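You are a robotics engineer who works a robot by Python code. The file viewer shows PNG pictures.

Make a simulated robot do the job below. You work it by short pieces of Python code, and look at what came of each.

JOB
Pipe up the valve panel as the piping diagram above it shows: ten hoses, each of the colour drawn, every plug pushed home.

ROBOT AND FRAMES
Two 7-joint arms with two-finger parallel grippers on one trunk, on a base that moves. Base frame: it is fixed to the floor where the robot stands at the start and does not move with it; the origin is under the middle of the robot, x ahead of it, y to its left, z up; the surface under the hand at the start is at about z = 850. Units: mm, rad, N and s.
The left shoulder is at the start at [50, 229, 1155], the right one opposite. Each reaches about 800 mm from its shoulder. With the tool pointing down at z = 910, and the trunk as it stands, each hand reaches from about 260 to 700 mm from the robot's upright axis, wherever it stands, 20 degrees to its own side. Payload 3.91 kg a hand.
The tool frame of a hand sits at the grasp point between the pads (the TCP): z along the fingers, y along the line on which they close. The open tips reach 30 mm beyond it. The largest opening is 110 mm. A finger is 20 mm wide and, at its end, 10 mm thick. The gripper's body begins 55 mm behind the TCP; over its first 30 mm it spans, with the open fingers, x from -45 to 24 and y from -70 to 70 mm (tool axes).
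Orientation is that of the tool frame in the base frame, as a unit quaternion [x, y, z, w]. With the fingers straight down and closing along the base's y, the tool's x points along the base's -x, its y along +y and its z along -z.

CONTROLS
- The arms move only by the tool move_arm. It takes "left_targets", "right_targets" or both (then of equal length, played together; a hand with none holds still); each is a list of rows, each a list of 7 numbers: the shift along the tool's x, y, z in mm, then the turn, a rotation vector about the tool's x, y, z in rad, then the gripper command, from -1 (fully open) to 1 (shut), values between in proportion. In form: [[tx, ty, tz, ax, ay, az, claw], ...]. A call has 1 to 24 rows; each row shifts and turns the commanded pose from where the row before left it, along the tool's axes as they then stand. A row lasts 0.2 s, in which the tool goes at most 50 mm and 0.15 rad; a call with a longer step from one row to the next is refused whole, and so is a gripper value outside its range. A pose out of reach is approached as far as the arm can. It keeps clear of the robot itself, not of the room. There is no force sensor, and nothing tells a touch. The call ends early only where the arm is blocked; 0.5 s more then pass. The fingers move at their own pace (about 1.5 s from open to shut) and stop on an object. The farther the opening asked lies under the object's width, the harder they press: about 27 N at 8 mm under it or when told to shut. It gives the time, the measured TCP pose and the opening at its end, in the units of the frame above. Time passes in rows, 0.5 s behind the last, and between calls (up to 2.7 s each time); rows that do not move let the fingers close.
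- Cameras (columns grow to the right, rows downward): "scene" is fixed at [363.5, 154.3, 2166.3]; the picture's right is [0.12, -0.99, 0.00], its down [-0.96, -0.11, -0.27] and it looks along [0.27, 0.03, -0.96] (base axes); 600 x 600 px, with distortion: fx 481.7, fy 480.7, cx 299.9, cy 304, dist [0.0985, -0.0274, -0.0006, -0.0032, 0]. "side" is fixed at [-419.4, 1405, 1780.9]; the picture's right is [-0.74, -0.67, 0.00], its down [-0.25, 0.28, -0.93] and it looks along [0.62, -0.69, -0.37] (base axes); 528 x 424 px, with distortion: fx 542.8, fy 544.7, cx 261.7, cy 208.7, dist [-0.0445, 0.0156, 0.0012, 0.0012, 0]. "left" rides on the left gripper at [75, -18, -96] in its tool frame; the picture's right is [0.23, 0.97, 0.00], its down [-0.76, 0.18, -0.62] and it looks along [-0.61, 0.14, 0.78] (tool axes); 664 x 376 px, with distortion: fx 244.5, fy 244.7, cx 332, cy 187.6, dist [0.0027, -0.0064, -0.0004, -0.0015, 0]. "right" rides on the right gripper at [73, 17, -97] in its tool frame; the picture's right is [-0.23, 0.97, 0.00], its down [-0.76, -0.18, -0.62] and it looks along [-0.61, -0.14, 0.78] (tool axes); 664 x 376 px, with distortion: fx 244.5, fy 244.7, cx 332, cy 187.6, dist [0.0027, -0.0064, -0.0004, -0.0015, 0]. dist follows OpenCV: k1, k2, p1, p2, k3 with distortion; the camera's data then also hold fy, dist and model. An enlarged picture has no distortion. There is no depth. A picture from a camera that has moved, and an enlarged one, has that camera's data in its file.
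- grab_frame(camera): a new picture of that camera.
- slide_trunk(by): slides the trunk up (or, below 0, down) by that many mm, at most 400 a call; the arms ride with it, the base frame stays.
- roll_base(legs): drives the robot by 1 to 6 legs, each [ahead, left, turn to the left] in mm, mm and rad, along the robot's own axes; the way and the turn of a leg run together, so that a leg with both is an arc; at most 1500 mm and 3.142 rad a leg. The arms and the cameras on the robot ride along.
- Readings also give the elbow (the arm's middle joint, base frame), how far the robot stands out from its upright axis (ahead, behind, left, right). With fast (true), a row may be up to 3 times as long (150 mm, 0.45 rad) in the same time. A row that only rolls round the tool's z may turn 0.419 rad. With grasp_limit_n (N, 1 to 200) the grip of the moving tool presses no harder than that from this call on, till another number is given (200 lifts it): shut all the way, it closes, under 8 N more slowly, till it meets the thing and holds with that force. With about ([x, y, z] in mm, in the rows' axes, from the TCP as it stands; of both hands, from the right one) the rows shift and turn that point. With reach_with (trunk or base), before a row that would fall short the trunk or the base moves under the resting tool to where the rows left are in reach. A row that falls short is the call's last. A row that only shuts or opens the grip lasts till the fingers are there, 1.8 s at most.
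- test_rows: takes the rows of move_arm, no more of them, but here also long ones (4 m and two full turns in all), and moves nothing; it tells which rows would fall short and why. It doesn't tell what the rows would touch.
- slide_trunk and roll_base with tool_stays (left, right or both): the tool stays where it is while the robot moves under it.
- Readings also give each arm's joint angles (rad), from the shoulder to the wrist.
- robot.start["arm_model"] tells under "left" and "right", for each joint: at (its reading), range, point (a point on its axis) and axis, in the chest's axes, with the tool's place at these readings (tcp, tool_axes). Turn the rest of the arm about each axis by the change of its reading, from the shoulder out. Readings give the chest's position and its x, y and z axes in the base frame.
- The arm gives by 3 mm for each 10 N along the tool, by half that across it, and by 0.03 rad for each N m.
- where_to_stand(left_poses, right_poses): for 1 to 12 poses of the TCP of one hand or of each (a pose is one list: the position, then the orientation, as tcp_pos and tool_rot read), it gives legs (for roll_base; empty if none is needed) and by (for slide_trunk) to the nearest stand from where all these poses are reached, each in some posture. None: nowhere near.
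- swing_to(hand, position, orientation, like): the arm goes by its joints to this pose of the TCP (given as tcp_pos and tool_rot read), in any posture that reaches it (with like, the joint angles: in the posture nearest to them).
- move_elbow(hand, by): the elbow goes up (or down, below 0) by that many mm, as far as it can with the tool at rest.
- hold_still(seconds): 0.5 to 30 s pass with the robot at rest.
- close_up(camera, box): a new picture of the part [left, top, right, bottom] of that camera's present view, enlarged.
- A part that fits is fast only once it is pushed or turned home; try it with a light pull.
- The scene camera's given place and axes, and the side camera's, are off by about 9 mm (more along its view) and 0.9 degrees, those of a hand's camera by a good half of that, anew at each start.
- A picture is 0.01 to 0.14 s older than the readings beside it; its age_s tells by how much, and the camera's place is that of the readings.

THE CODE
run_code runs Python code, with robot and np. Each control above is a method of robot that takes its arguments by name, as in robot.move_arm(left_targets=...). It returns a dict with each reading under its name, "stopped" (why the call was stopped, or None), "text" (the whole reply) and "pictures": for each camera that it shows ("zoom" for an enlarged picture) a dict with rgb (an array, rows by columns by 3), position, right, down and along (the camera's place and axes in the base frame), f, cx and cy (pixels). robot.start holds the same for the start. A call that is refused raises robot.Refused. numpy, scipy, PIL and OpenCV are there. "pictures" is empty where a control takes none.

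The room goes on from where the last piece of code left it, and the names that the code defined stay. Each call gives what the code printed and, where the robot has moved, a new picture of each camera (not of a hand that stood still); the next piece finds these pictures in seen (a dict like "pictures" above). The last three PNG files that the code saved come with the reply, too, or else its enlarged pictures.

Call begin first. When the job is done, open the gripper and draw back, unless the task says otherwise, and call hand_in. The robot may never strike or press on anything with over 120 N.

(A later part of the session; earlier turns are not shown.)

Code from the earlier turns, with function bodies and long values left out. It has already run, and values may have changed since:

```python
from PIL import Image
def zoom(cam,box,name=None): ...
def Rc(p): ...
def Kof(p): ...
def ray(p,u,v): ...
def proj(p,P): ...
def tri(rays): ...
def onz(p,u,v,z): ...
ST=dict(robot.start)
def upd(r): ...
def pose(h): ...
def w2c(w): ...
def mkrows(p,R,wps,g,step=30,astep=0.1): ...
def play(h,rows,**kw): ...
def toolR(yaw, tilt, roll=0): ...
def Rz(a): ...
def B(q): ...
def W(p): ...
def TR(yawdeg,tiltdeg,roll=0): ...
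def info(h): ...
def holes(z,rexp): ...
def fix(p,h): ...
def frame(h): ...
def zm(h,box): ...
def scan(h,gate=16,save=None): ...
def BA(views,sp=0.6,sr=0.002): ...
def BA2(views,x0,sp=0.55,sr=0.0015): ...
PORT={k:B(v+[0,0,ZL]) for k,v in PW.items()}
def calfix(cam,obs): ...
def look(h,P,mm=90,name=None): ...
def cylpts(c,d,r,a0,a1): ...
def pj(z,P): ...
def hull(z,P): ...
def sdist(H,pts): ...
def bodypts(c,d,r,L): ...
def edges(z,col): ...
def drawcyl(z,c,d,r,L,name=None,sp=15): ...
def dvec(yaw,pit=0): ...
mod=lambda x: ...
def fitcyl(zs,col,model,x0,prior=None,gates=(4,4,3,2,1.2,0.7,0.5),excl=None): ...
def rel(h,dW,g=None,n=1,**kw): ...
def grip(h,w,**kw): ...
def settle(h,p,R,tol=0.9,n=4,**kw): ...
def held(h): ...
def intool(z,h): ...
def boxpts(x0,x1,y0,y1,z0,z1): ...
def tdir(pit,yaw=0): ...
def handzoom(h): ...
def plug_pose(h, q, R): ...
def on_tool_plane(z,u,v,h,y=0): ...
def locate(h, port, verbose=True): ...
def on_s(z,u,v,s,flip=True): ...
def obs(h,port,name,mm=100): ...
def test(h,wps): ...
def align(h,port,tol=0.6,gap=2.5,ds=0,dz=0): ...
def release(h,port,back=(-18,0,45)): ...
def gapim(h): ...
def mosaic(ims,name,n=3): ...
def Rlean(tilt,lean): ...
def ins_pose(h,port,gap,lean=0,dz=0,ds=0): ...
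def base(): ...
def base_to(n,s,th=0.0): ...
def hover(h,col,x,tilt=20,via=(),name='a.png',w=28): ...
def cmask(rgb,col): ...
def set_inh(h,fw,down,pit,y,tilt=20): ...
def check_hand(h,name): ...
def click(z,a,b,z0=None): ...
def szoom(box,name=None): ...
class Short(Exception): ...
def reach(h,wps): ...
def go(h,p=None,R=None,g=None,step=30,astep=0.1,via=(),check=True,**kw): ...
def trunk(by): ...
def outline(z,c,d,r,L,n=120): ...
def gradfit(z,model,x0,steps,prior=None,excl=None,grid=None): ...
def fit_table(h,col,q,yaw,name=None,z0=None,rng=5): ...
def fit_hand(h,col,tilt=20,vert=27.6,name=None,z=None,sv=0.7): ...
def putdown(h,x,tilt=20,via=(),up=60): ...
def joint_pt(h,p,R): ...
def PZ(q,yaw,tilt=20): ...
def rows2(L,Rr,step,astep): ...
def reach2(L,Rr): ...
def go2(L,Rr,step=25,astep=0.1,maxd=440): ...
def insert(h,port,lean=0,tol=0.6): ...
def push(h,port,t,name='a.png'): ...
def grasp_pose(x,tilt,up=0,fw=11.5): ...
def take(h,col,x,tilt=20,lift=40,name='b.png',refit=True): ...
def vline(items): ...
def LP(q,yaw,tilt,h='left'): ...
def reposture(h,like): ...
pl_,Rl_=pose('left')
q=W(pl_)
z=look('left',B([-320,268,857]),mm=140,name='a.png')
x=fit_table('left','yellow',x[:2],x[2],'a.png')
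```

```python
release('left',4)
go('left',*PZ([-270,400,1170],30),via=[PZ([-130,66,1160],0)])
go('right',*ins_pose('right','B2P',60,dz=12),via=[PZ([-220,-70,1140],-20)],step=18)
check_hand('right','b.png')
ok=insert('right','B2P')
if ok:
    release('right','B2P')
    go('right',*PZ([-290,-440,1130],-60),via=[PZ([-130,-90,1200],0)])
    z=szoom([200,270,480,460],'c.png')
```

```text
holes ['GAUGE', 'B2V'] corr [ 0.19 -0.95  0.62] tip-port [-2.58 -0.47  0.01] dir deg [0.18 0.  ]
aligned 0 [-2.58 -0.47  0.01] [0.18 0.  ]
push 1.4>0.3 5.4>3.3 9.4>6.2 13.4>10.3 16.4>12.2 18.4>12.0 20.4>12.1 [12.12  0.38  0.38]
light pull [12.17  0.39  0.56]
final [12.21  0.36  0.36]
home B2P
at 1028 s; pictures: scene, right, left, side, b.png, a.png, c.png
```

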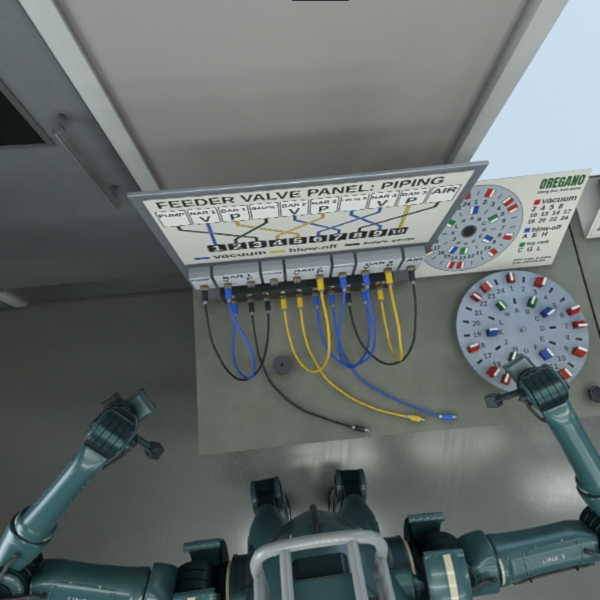

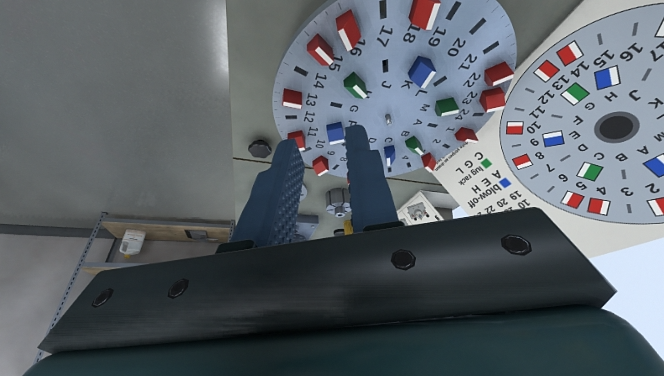

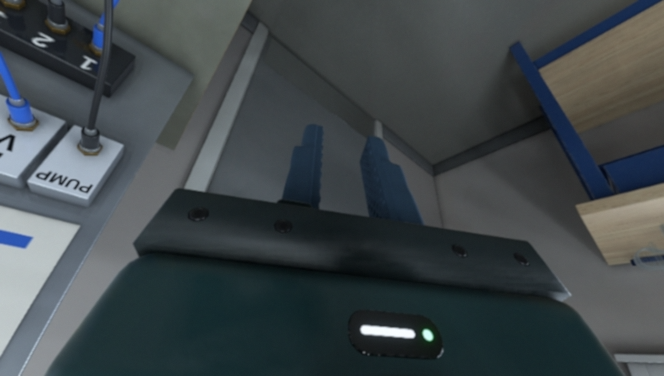

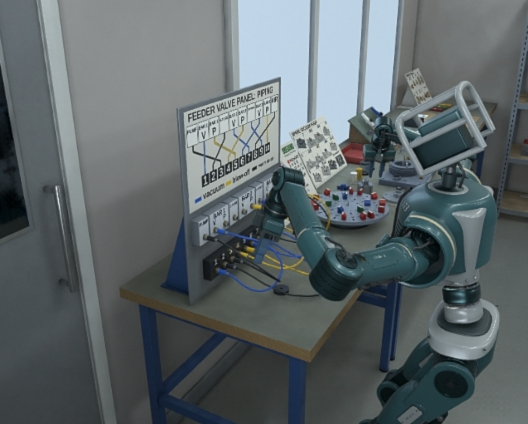

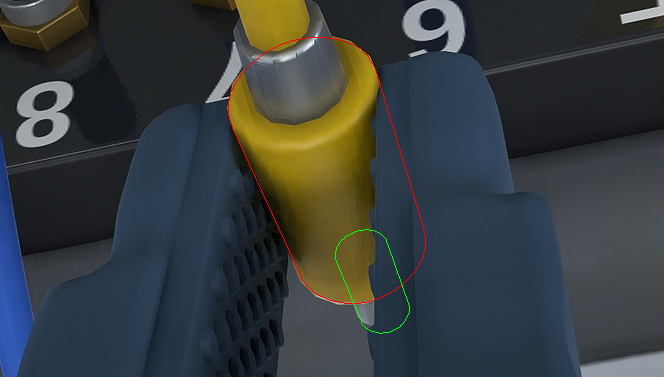

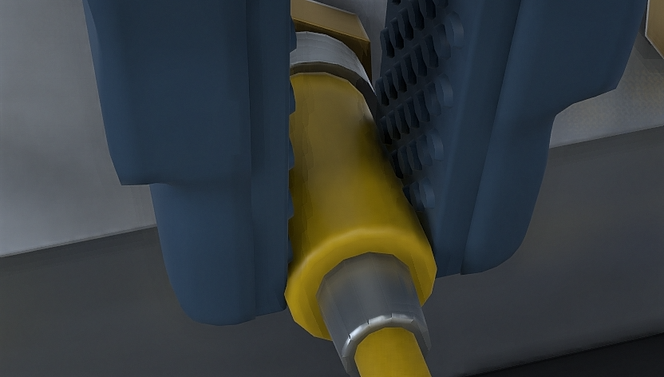

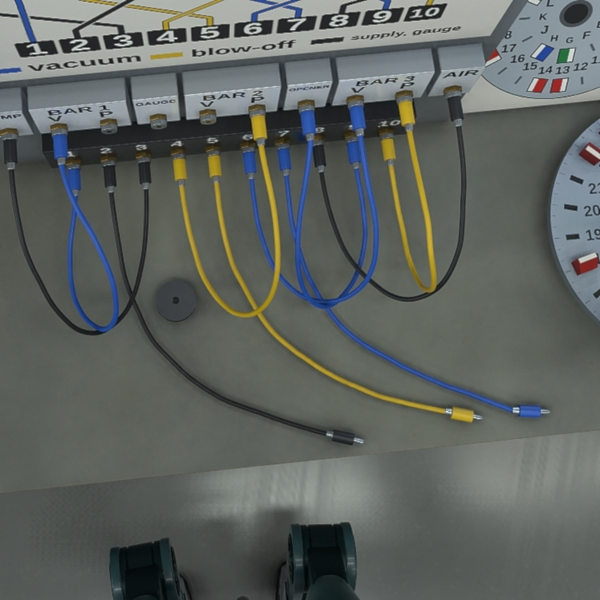

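```python
def pick_ok(h): assert 11.8<ST[h+'_width']<13.8, 'bad width'
x=click(z,(520,411),(541,411))
x=hover('right','blue',x,via=[PZ([-330,-350,1020],-95)],w=28)
take('right','blue',x,lift=40,name='c.png'); pick_ok('right')
go('right',*ins_pose('right','B2V',70,dz=15),via=[PZ([-340,-250,1020],-70),PZ([-325,-60,1070],-35),PZ([-225,15,1135],-8)],step=18)
check_hand('right','b.png'); print(reach('right',[ins_pose('right','B2V',-22,0)]))
```

```text
click [-346.85 -341.64  -95.74]
plug [-346.66 -338.86  -97.82] scale 0.998 score 0.76
plug [-348.08 -338.33  -98.04] scale 0.987 score 0.73
err [-0.14 -0.49 -1.31] width 12.8 vert 26.9
in hand fw,down,pitch,y [11.43 27.07 20.15 -0.12] score 0.64
every row is in reach
at 1045 s; pictures: scene, right, side, a.png, c.png, b.png
```

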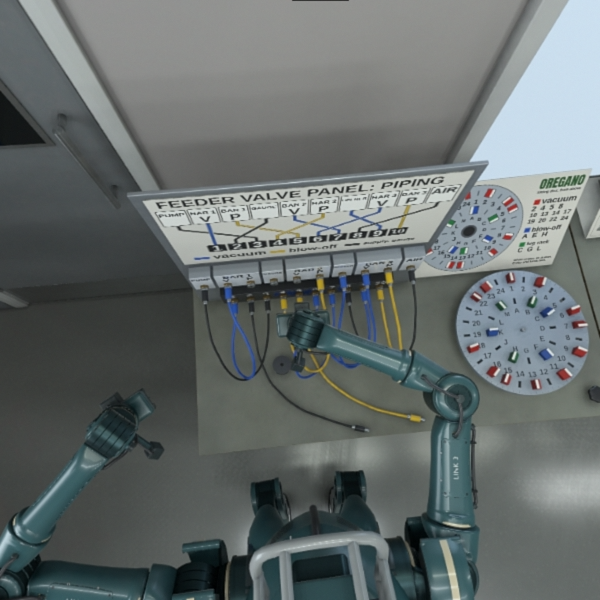

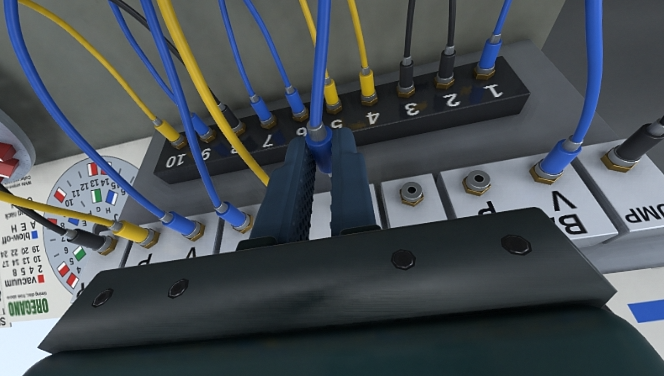

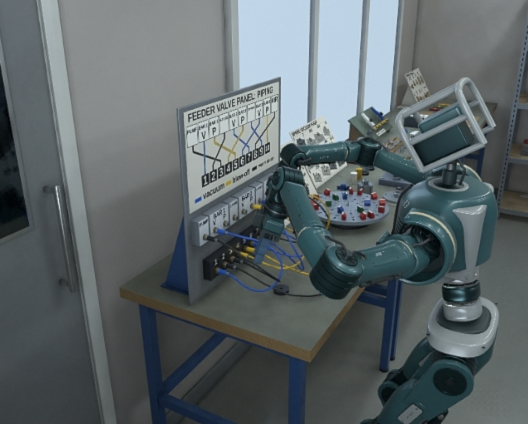

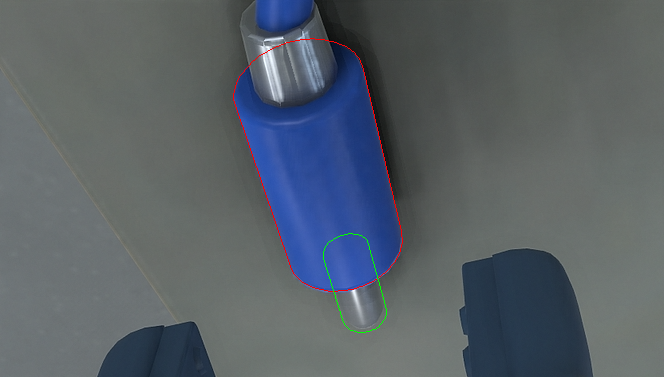

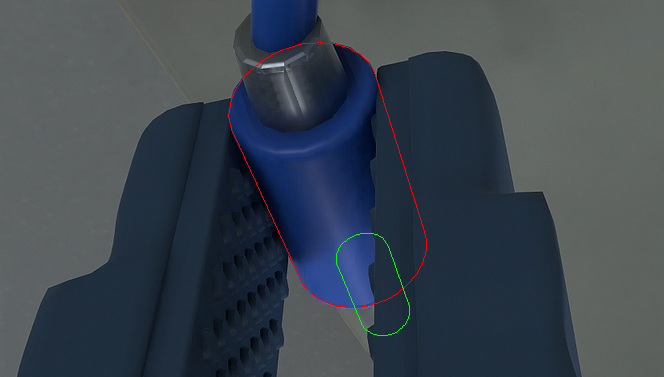

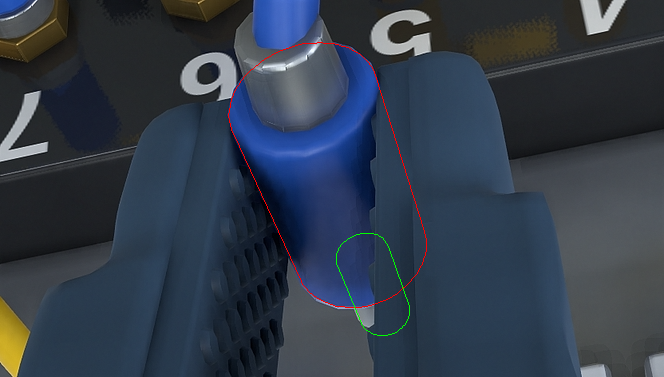

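```python
ok=insert('right','B2V')
if ok:
    release('right','B2V')
    go('right',*PZ([-290,-400,1130],-70),via=[PZ([-130,-40,1200],0)])
    z=szoom([200,270,480,460],'c.png')
```

```text
holes ['GAUGE', 'B1P'] corr [ 0.85 -0.45  0.4 ] tip-port [-2.53  0.05  0.31] dir deg [0.01 0.21]
aligned 0 [-2.53  0.05  0.31] [0.01 0.21]
push 1.5>1.6 5.5>4.9 9.5>6.1 13.5>10.8 16.5>12.0 18.5>12.1 20.5>12.2 [12.19  0.43  0.39]
light pull [11.92  0.26  0.55]
final [11.94  0.31  0.49]
home B2V
at 1061 s; pictures: scene, right, side, a.png, c.png
```

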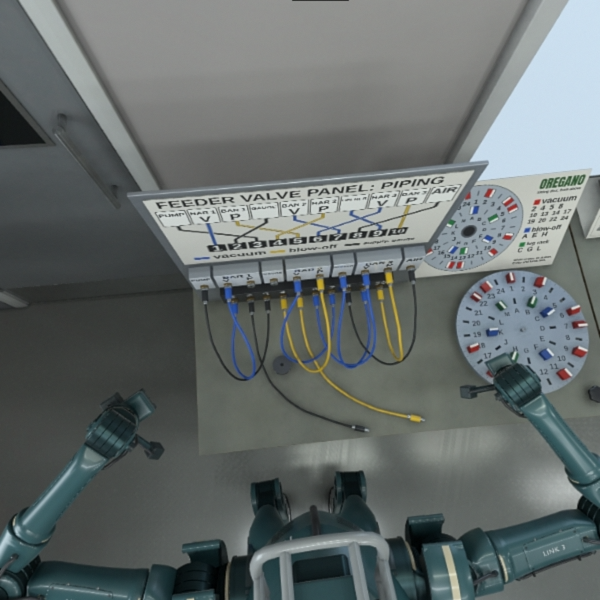

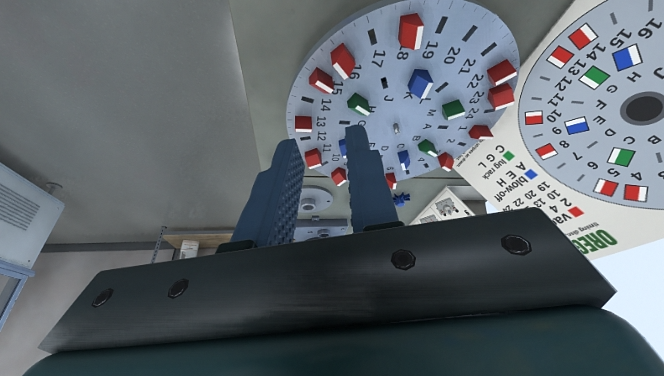

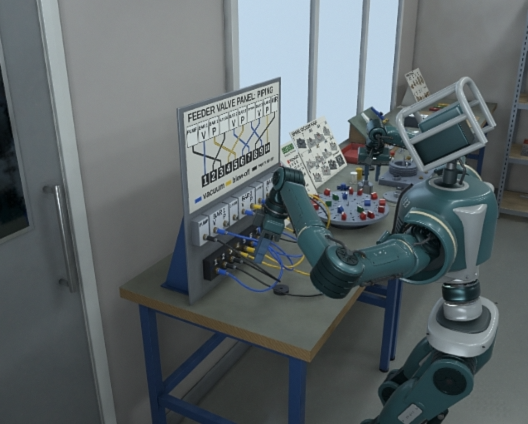

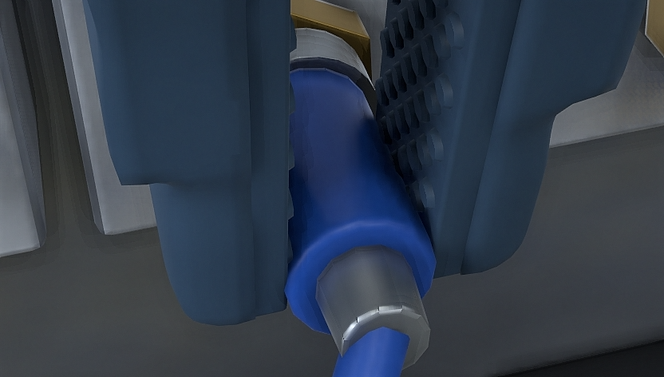

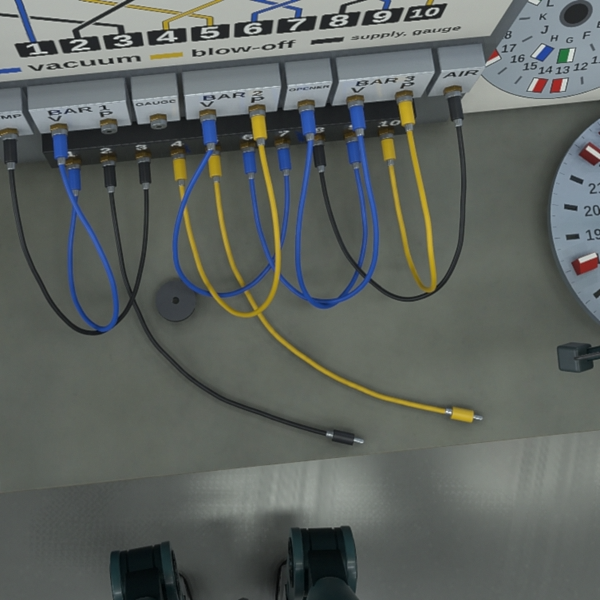

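```python
x=click(z,(333,435),(353,439))
base_to(-660,130)
x=hover('right','black',x,via=[PZ([-335,-120,1030],-100)],w=28)
take('right','black',x,lift=40,name='c.png'); pick_ok('right')
go('right',*ins_pose('right','GAUGE',70,dz=15),via=[PZ([-340,-40,1020],-75),PZ([-325,50,1070],-35),PZ([-225,80,1135],-8)],step=18)
check_hand('right','b.png'); print(reach('right',[ins_pose('right','GAUGE',-22,0)]))
```

```text
click [-354.59 -104.02 -106.78]
base [-663.67  134.37   -0.01]
plug [-354.76 -103.4  -108.3 ] scale 0.997 score 0.72
plug [-355.55 -103.34 -108.65] scale 0.999 score 0.7
err [ 0.65 -0.35  0.09] width 13.4 vert 27.5
in hand fw,down,pitch,y [11.33 27.52 20.24 -0.15] score 0.74
every row is in reach
at 1078 s; pictures: scene, right, left, side, a.png, c.png, b.png
```

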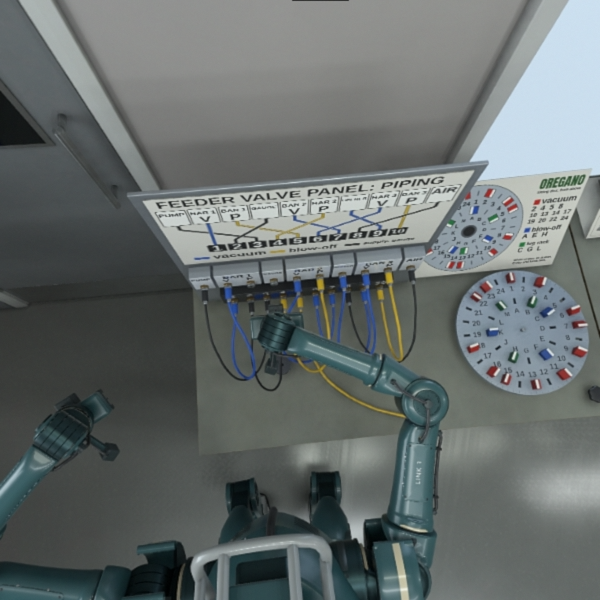

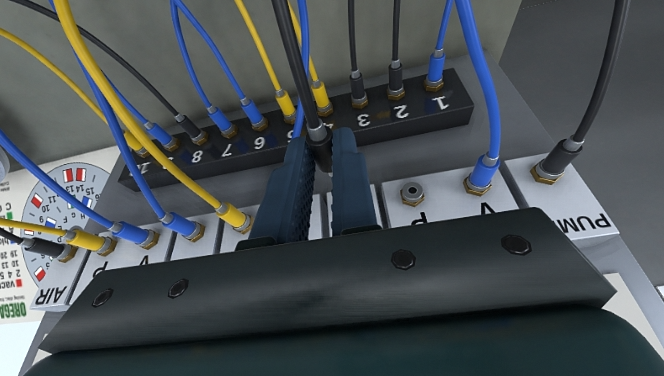

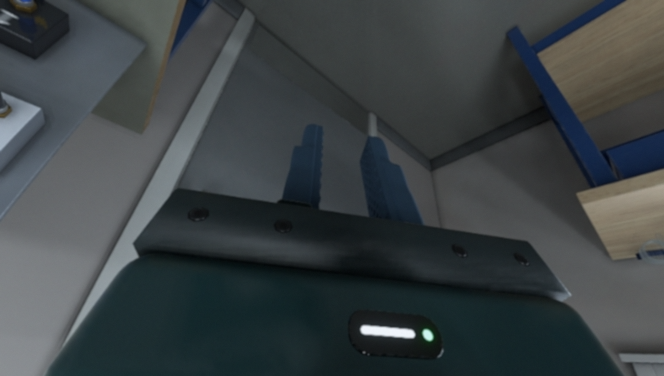

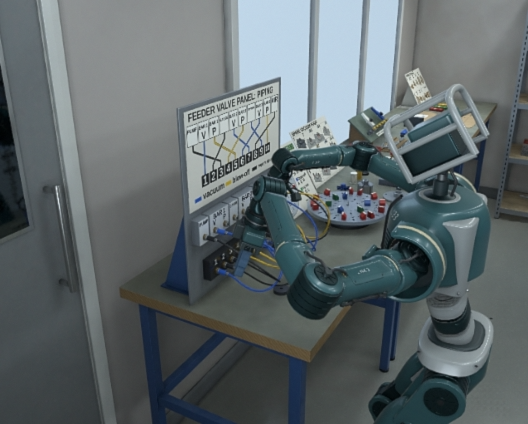

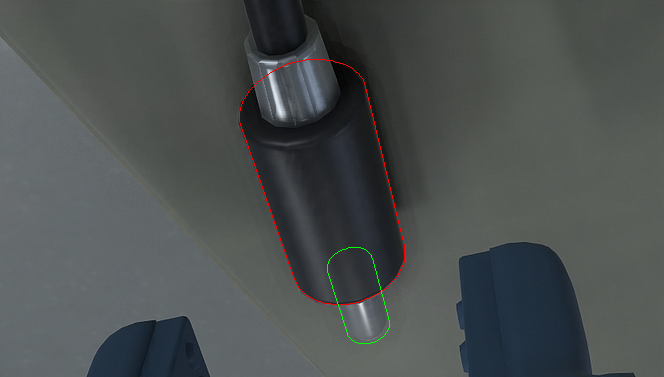

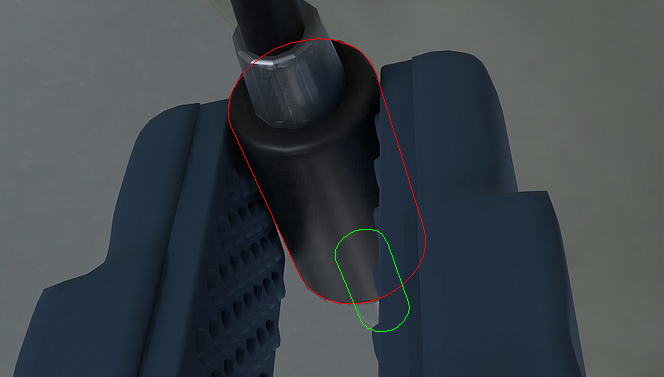

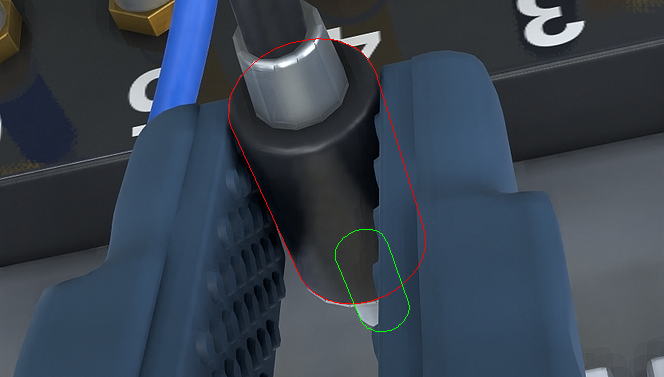

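```python
ok=insert('right','GAUGE')
if ok:
    release('right','GAUGE')
    go('right',*PZ([-290,-380,1130],-70),via=[PZ([-130,20,1200],0)])
    z=szoom([200,270,480,460],'c.png')
```

```text
holes ['B1P'] corr [-0.21 -0.06  0.15] tip-port [-2.67  0.06 -0.76] dir deg [0.04 0.07]
aligned 1 [-1.68 -0.14 -0.26] [-0.11  0.04]
push 2.3>1.4 6.3>4.7 10.3>6.7 14.3>8.2 17.3>11.8 19.3>12.3 21.3>12.1 [12.11  0.3   0.07]
light pull [12.18  0.33  0.11]
final [12.02  0.27  0.38]
home GAUGE
at 1096 s; pictures: scene, right, side, a.png, c.png
```

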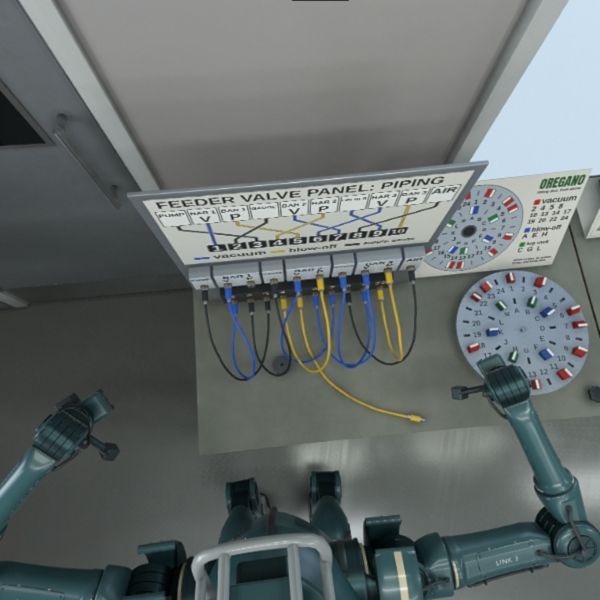

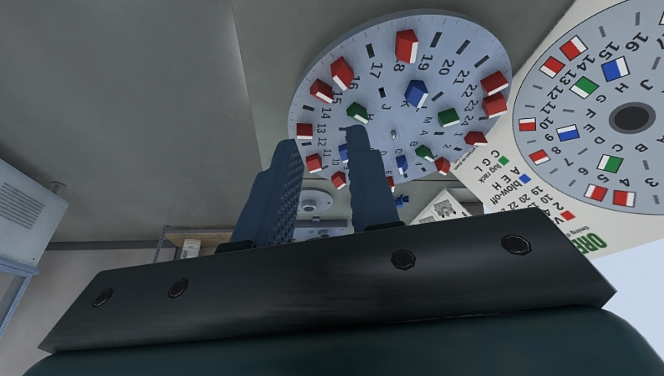

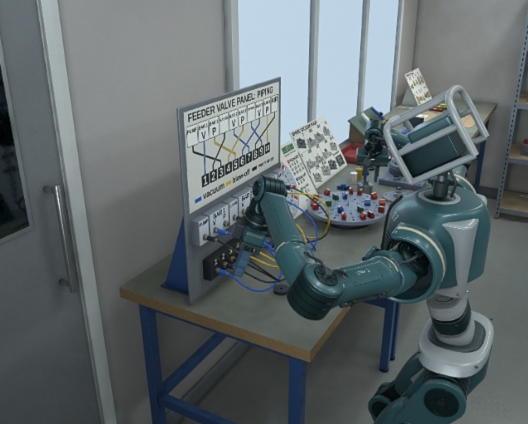

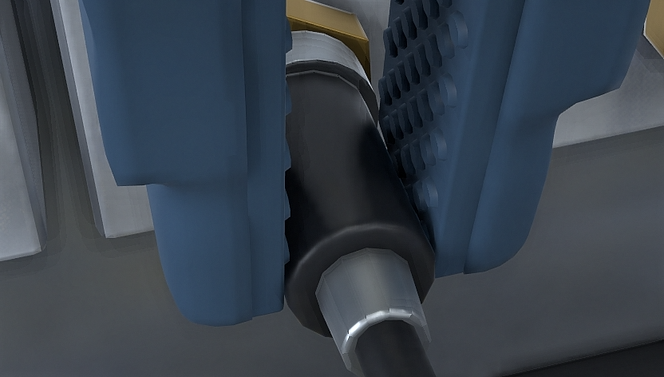

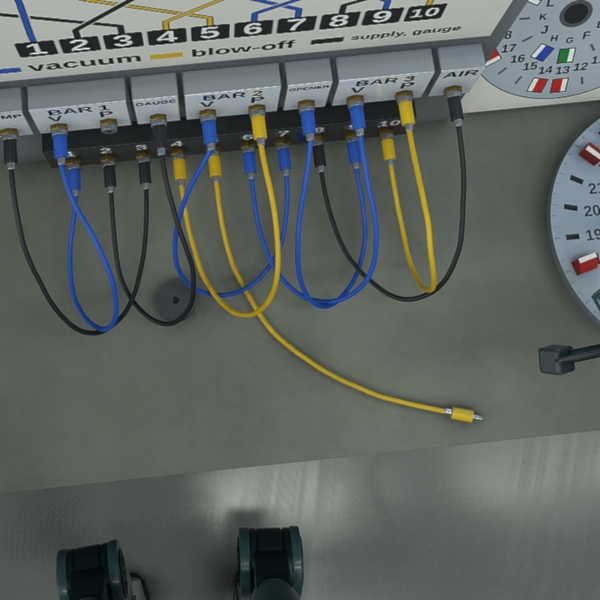

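```python
info()
z=szoom([200,270,480,460],'a.png')
```

```text
Traceback (most recent call last):
  File "code110", line 1, in <module>
    info()
    ~~~~^^
TypeError: info() missing 1 required positional argument: 'h'
at 1096 s; pictures: none, as the robot has not moved
```

```python
print(info('right'))
z=szoom([200,270,480,460],'a.png')
```

```text
right W [-289.16 -381.83 1130.5 ] j [ 1.97  1.5  -1.58  1.88 -1.79  1.93 -1.65] w 27.5 elb [-576.59 -411.88 1200.9 ]
None
at 1096 s; pictures: a.png
```

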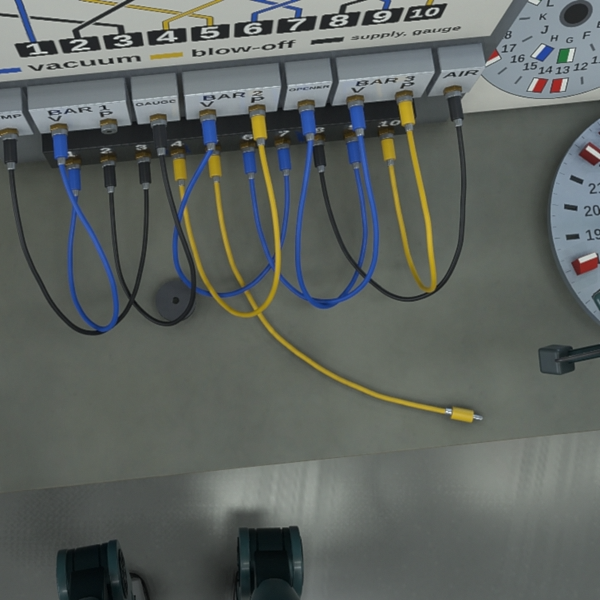

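```python
x=click(z,(453,413),(473,417))
x=hover('right','yellow',x,via=[PZ([-335,-260,1030],-95)],w=28)
```

```text
click [-343.21 -256.78 -106.9 ]
plug [-342.89 -254.61 -106.71] scale 1.006 score 0.81
at 1100 s; pictures: scene, right, side, a.png
```

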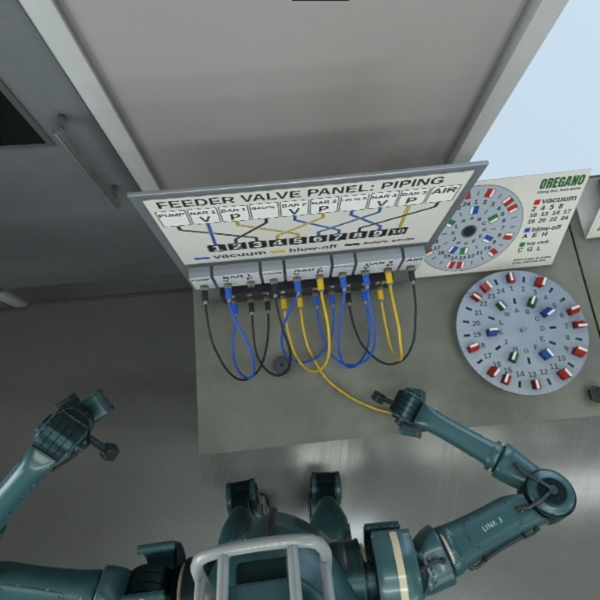

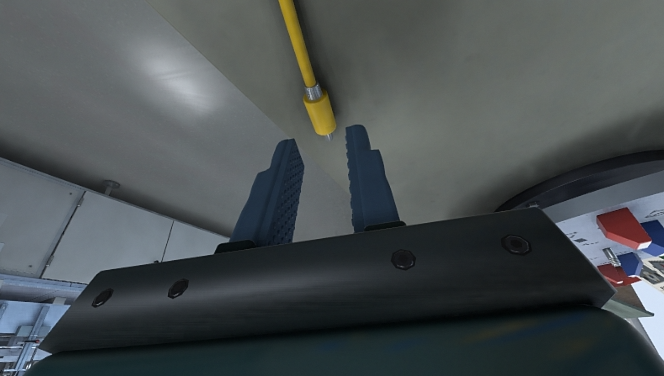

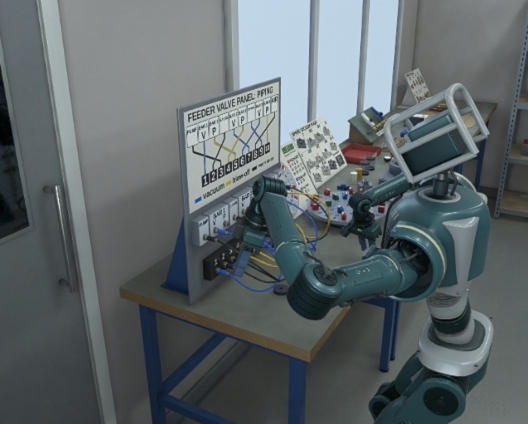

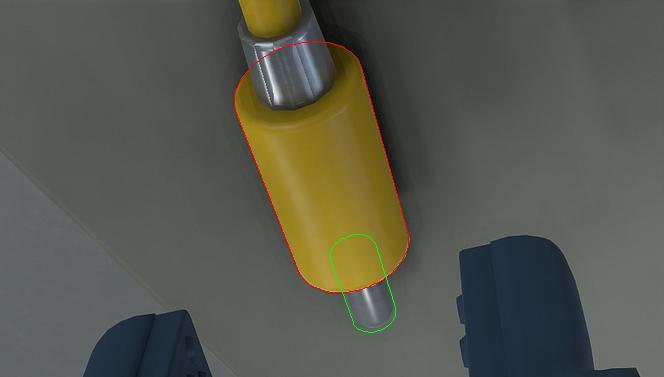

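```python
take('right','yellow',x,lift=40,name='c.png'); pick_ok('right'); info('right')
```

```text
plug [-343.52 -256.08 -106.62] scale 1.013 score 0.79
err [-0.34 -0.35 -0.01] width 13.7 vert 27.3
in hand fw,down,pitch,y [10.13 26.6  19.37 -0.33] score 0.73
right W [-340.41 -245.5   922.9 ] j [ 1.56  1.32 -1.88  2.2  -1.89  1.64 -0.36] w 13.7 elb [-516.54 -395.76 1181.1 ]
at 1103 s; pictures: scene, right, side, c.png
```

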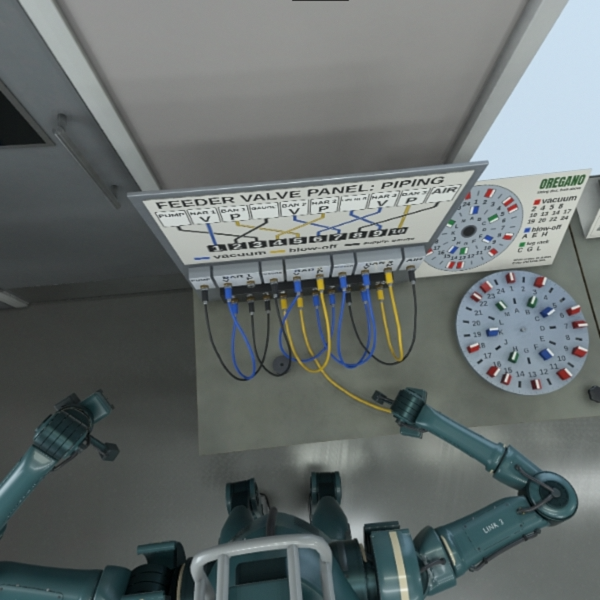

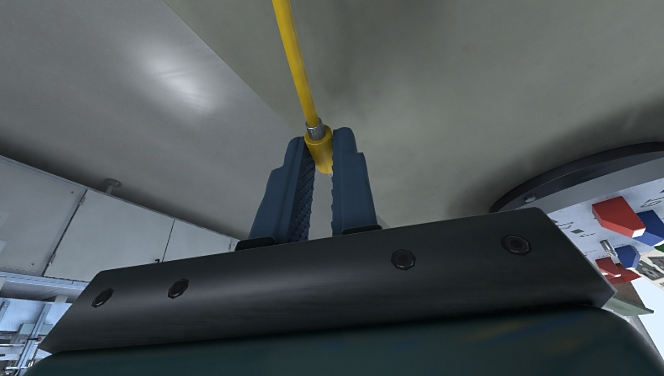

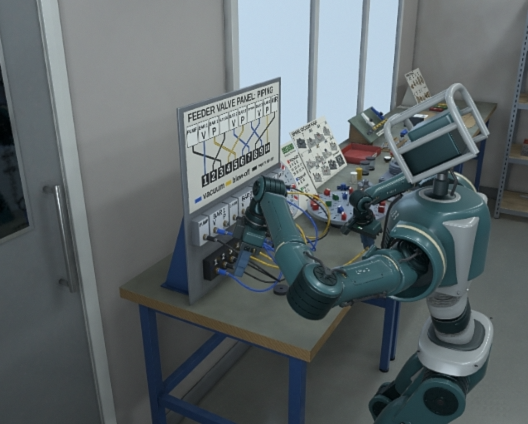

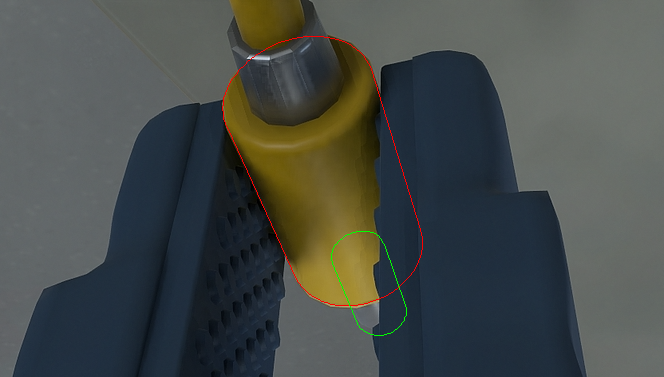

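```python
go('right',*PZ([-325,50,1070],-35),via=[PZ([-340,-150,1020],-70)],step=18)
info('right'); z=szoom([180,270,460,460],'a.png'); check_hand('right','b.png')
```

```text
right W [-326.5    52.52 1070.2 ] j [ 1.85  0.4  -1.59  2.22 -1.55  1.75 -0.74] w 13.7 elb [-328.1  -205.93 1268.5 ]
at 1108 s; pictures: scene, right, side, a.png, b.png
```

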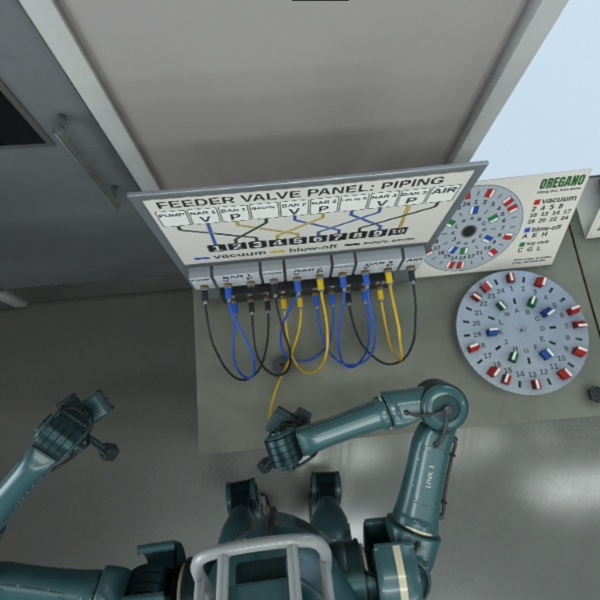

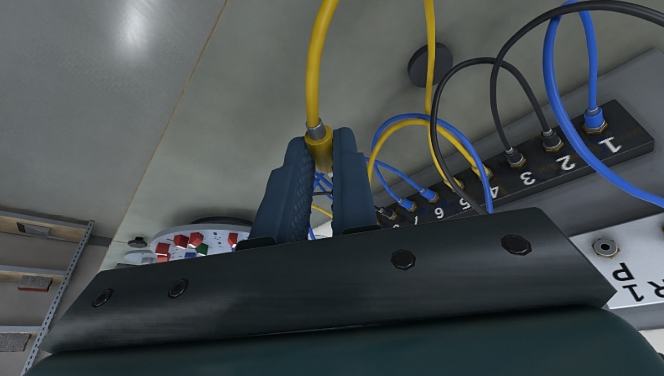

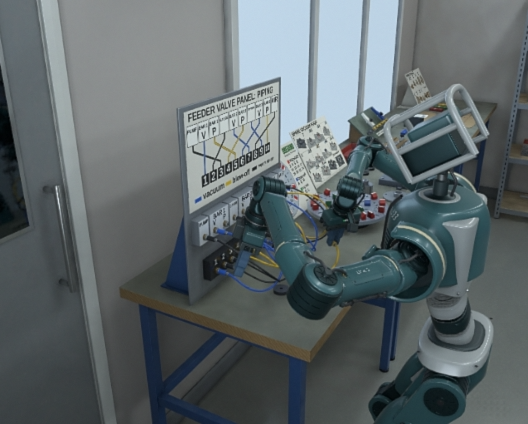

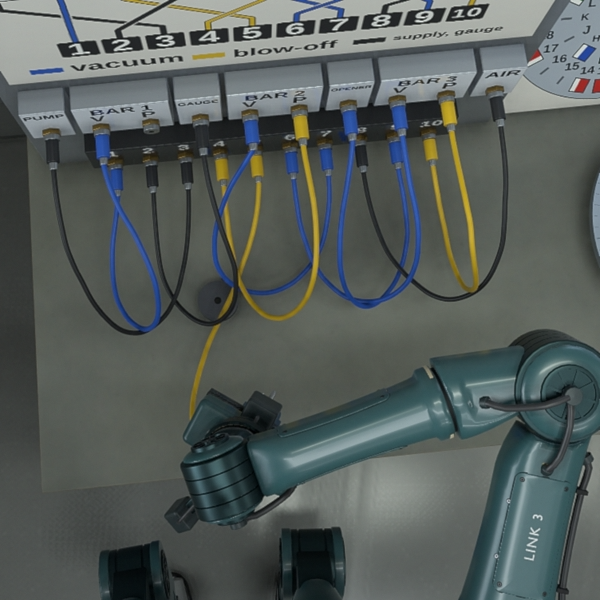

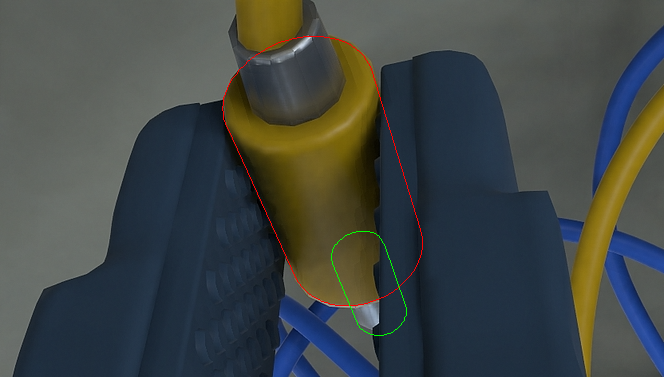

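```python
go('right',*ins_pose('right','B1P',70,dz=15),via=[PZ([-225,125,1135],-8)],step=18)
check_hand('right','b.png'); print(reach('right',[ins_pose('right','B1P',-22,0)])); info('right'); z=szoom([180,270,460,460],'a.png')
```

```text
every row is in reach
right W [-104.65  140.43 1116.7 ] j [ 1.8   0.12 -1.55  1.25 -1.68  1.54 -2.02] w 13.7 elb [-311.49 -122.24 1258.  ]
at 1111 s; pictures: scene, right, side, b.png, a.png
```

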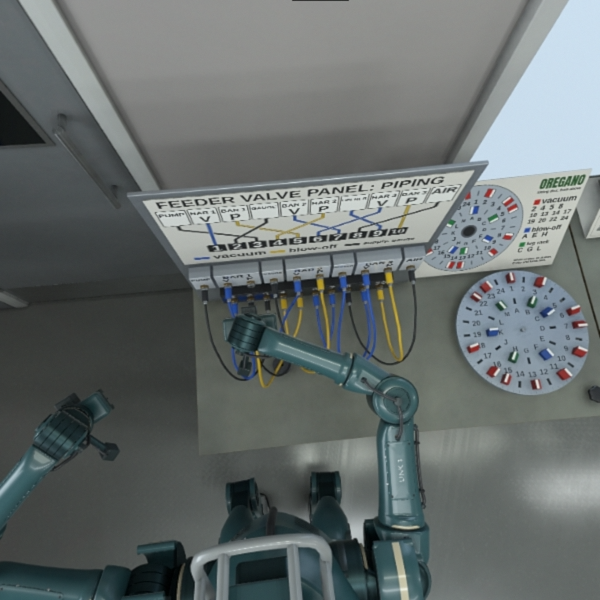

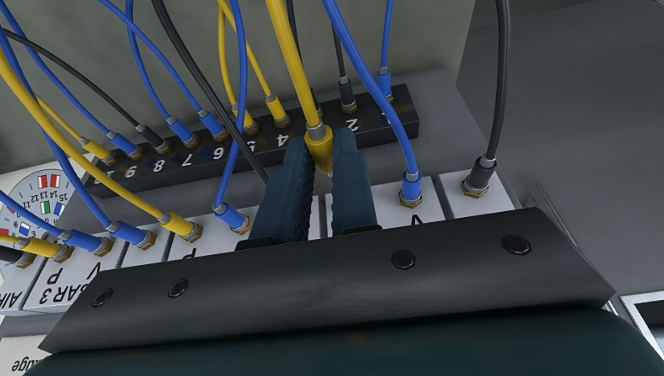

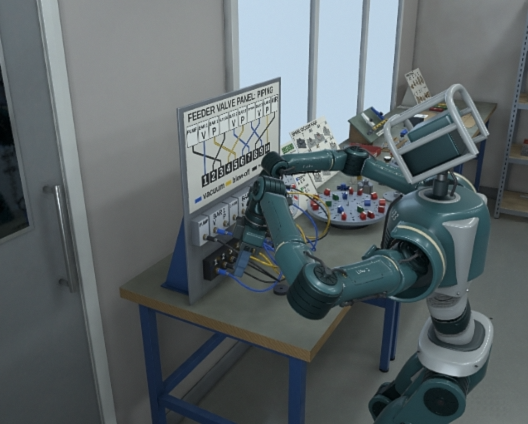

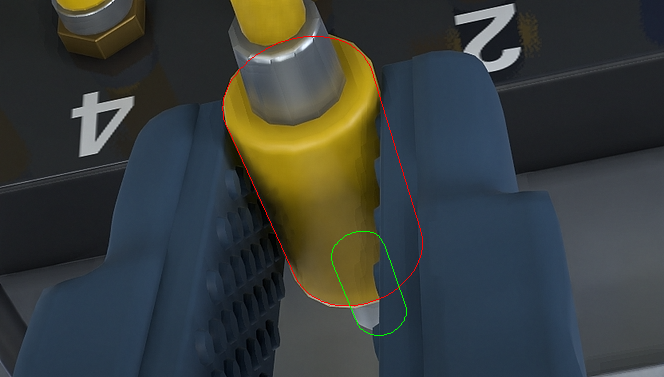

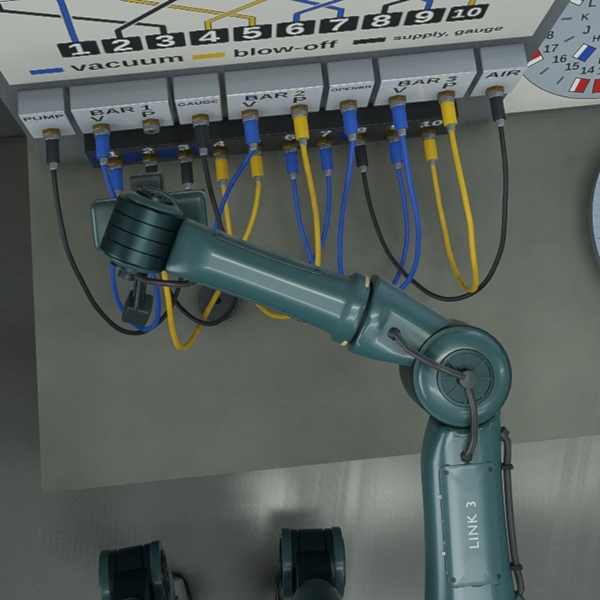

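```python
ok=insert('right','B1P')
```

```text
holes [] corr [-0.29 -1.1  -0.6 ] tip-port [-2.78 -0.57 -0.78] dir deg [0.12 0.18]
aligned 1 [-3.36 -0.02 -0.22] [0.11 0.07]
push 0.6>2.3 4.6>3.1 8.6>7.1 12.6>10.8 15.6>11.7 17.6>12.2 19.6>12.5 21.6>12.4 [12.36 -0.5  -0.31]
light pull [12.29 -0.56  0.01]
final [11.89 -0.51 -0.03]
home B1P
at 1125 s; pictures: scene, right, side, a.png
```

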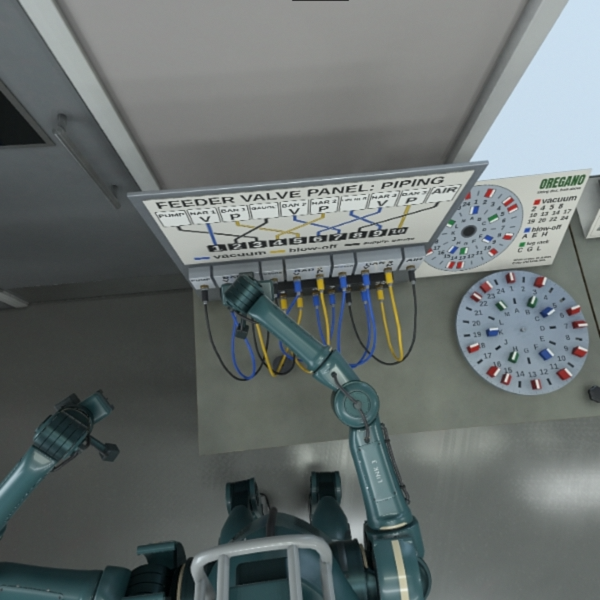

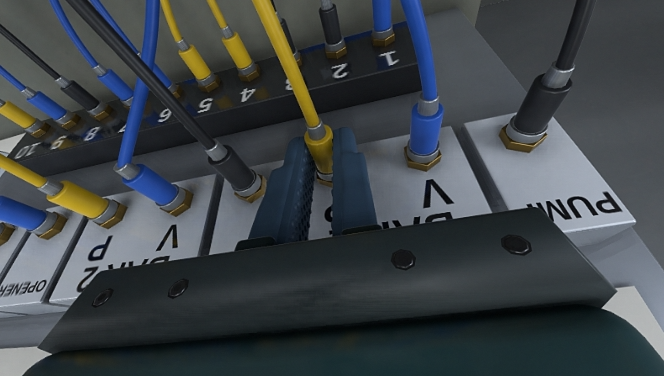

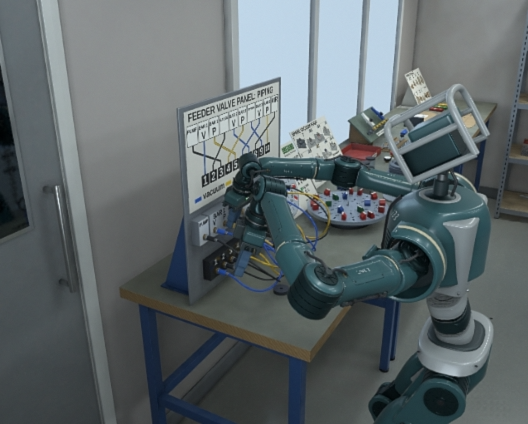

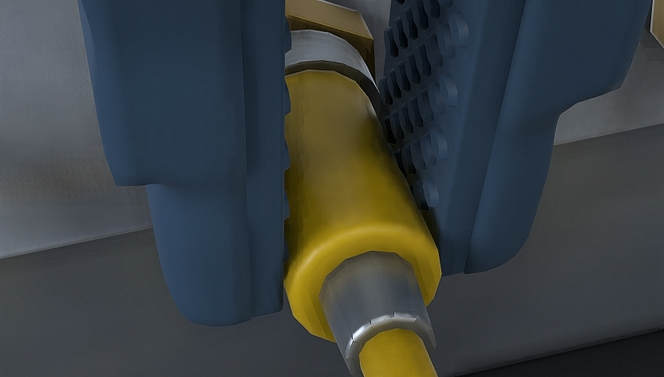

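```python
release('right','B1P'); go('right',*PZ([-290,-380,1130],-70),via=[PZ([-130,60,1200],0)])
info('right'); z=szoom([180,250,440,400],'a.png'); z=szoom([140,180,480,290],'b.png')
```

```text
right W [-288.57 -380.11 1131.8 ] j [ 1.89  1.51 -1.49  1.89 -1.8   1.93 -1.65] w 27.7 elb [-577.76 -411.62 1201.3 ]
at 1132 s; pictures: scene, right, side, a.png, b.png
```

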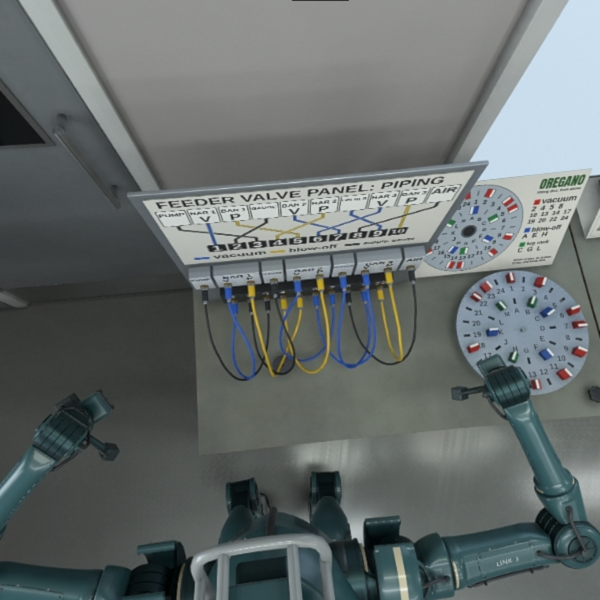

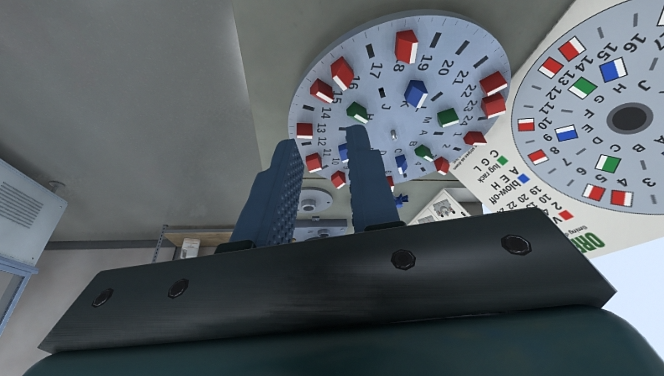

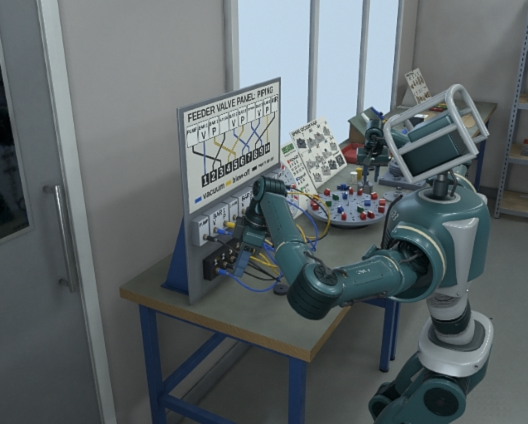

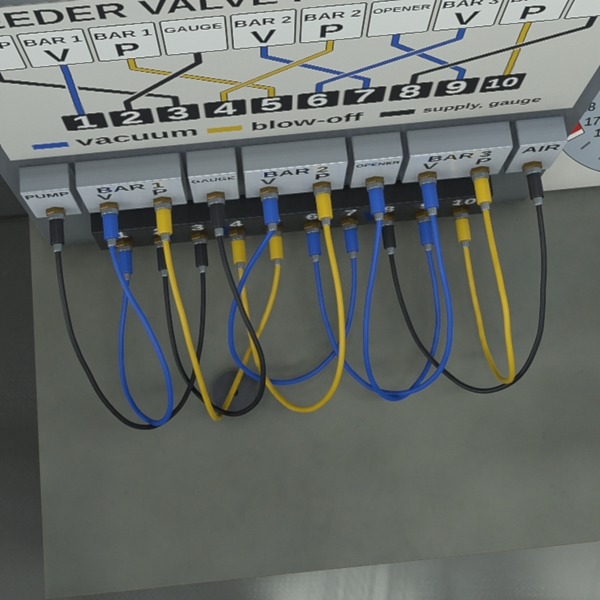

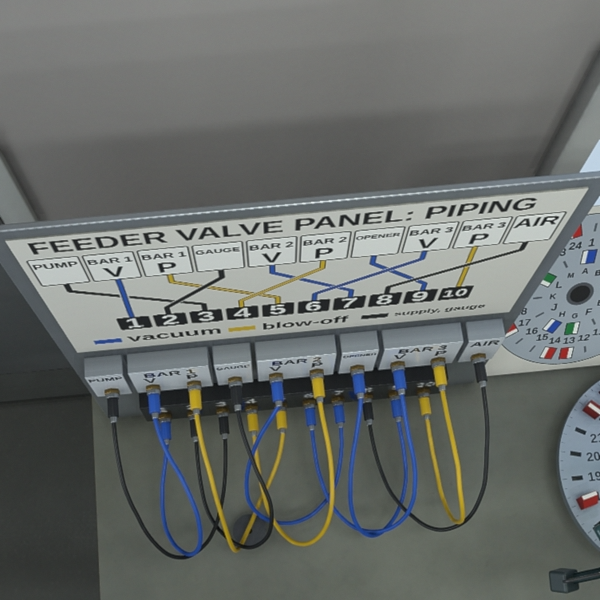

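```python
for i,b in enumerate([[190,262,280,332],[268,255,358,325],[338,250,428,320]]):
    z=szoom(b); Image.fromarray(z['rgb']).resize((1100,1100),Image.LANCZOS).crop((0,150,1100,950)).save('abc'[i]+'.png')
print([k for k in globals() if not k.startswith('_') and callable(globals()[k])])
print({k:W(v) for k,v in PORT.items()})
```

```text
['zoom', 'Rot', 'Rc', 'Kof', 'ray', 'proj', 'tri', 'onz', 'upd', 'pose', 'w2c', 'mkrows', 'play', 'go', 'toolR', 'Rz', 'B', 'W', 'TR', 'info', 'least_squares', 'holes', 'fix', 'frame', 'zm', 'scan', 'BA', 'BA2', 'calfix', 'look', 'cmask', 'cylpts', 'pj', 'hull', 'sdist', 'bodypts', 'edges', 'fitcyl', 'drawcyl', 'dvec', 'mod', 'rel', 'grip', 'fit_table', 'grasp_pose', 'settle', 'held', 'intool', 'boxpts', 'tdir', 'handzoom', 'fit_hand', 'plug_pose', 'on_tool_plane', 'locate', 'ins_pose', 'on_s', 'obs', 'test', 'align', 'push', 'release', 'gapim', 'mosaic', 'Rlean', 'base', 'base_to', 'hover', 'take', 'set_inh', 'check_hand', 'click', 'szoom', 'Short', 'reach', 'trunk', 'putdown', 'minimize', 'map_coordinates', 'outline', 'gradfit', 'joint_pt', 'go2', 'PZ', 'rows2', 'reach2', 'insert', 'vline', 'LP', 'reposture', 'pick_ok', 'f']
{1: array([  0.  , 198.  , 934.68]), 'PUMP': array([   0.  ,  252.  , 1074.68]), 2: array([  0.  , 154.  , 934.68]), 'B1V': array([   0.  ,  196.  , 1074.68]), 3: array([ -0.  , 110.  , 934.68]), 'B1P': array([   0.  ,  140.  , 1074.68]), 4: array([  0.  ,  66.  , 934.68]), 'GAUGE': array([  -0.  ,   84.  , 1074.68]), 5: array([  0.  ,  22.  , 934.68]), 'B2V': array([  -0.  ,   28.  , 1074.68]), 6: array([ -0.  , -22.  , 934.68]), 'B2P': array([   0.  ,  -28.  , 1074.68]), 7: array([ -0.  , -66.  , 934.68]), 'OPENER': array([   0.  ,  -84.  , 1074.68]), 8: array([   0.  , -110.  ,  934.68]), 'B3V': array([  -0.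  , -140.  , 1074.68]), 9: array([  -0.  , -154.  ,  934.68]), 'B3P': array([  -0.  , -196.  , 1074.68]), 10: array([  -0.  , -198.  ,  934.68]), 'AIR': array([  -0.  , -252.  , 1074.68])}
at 1132 s; pictures: a.png, b.png, c.png
```

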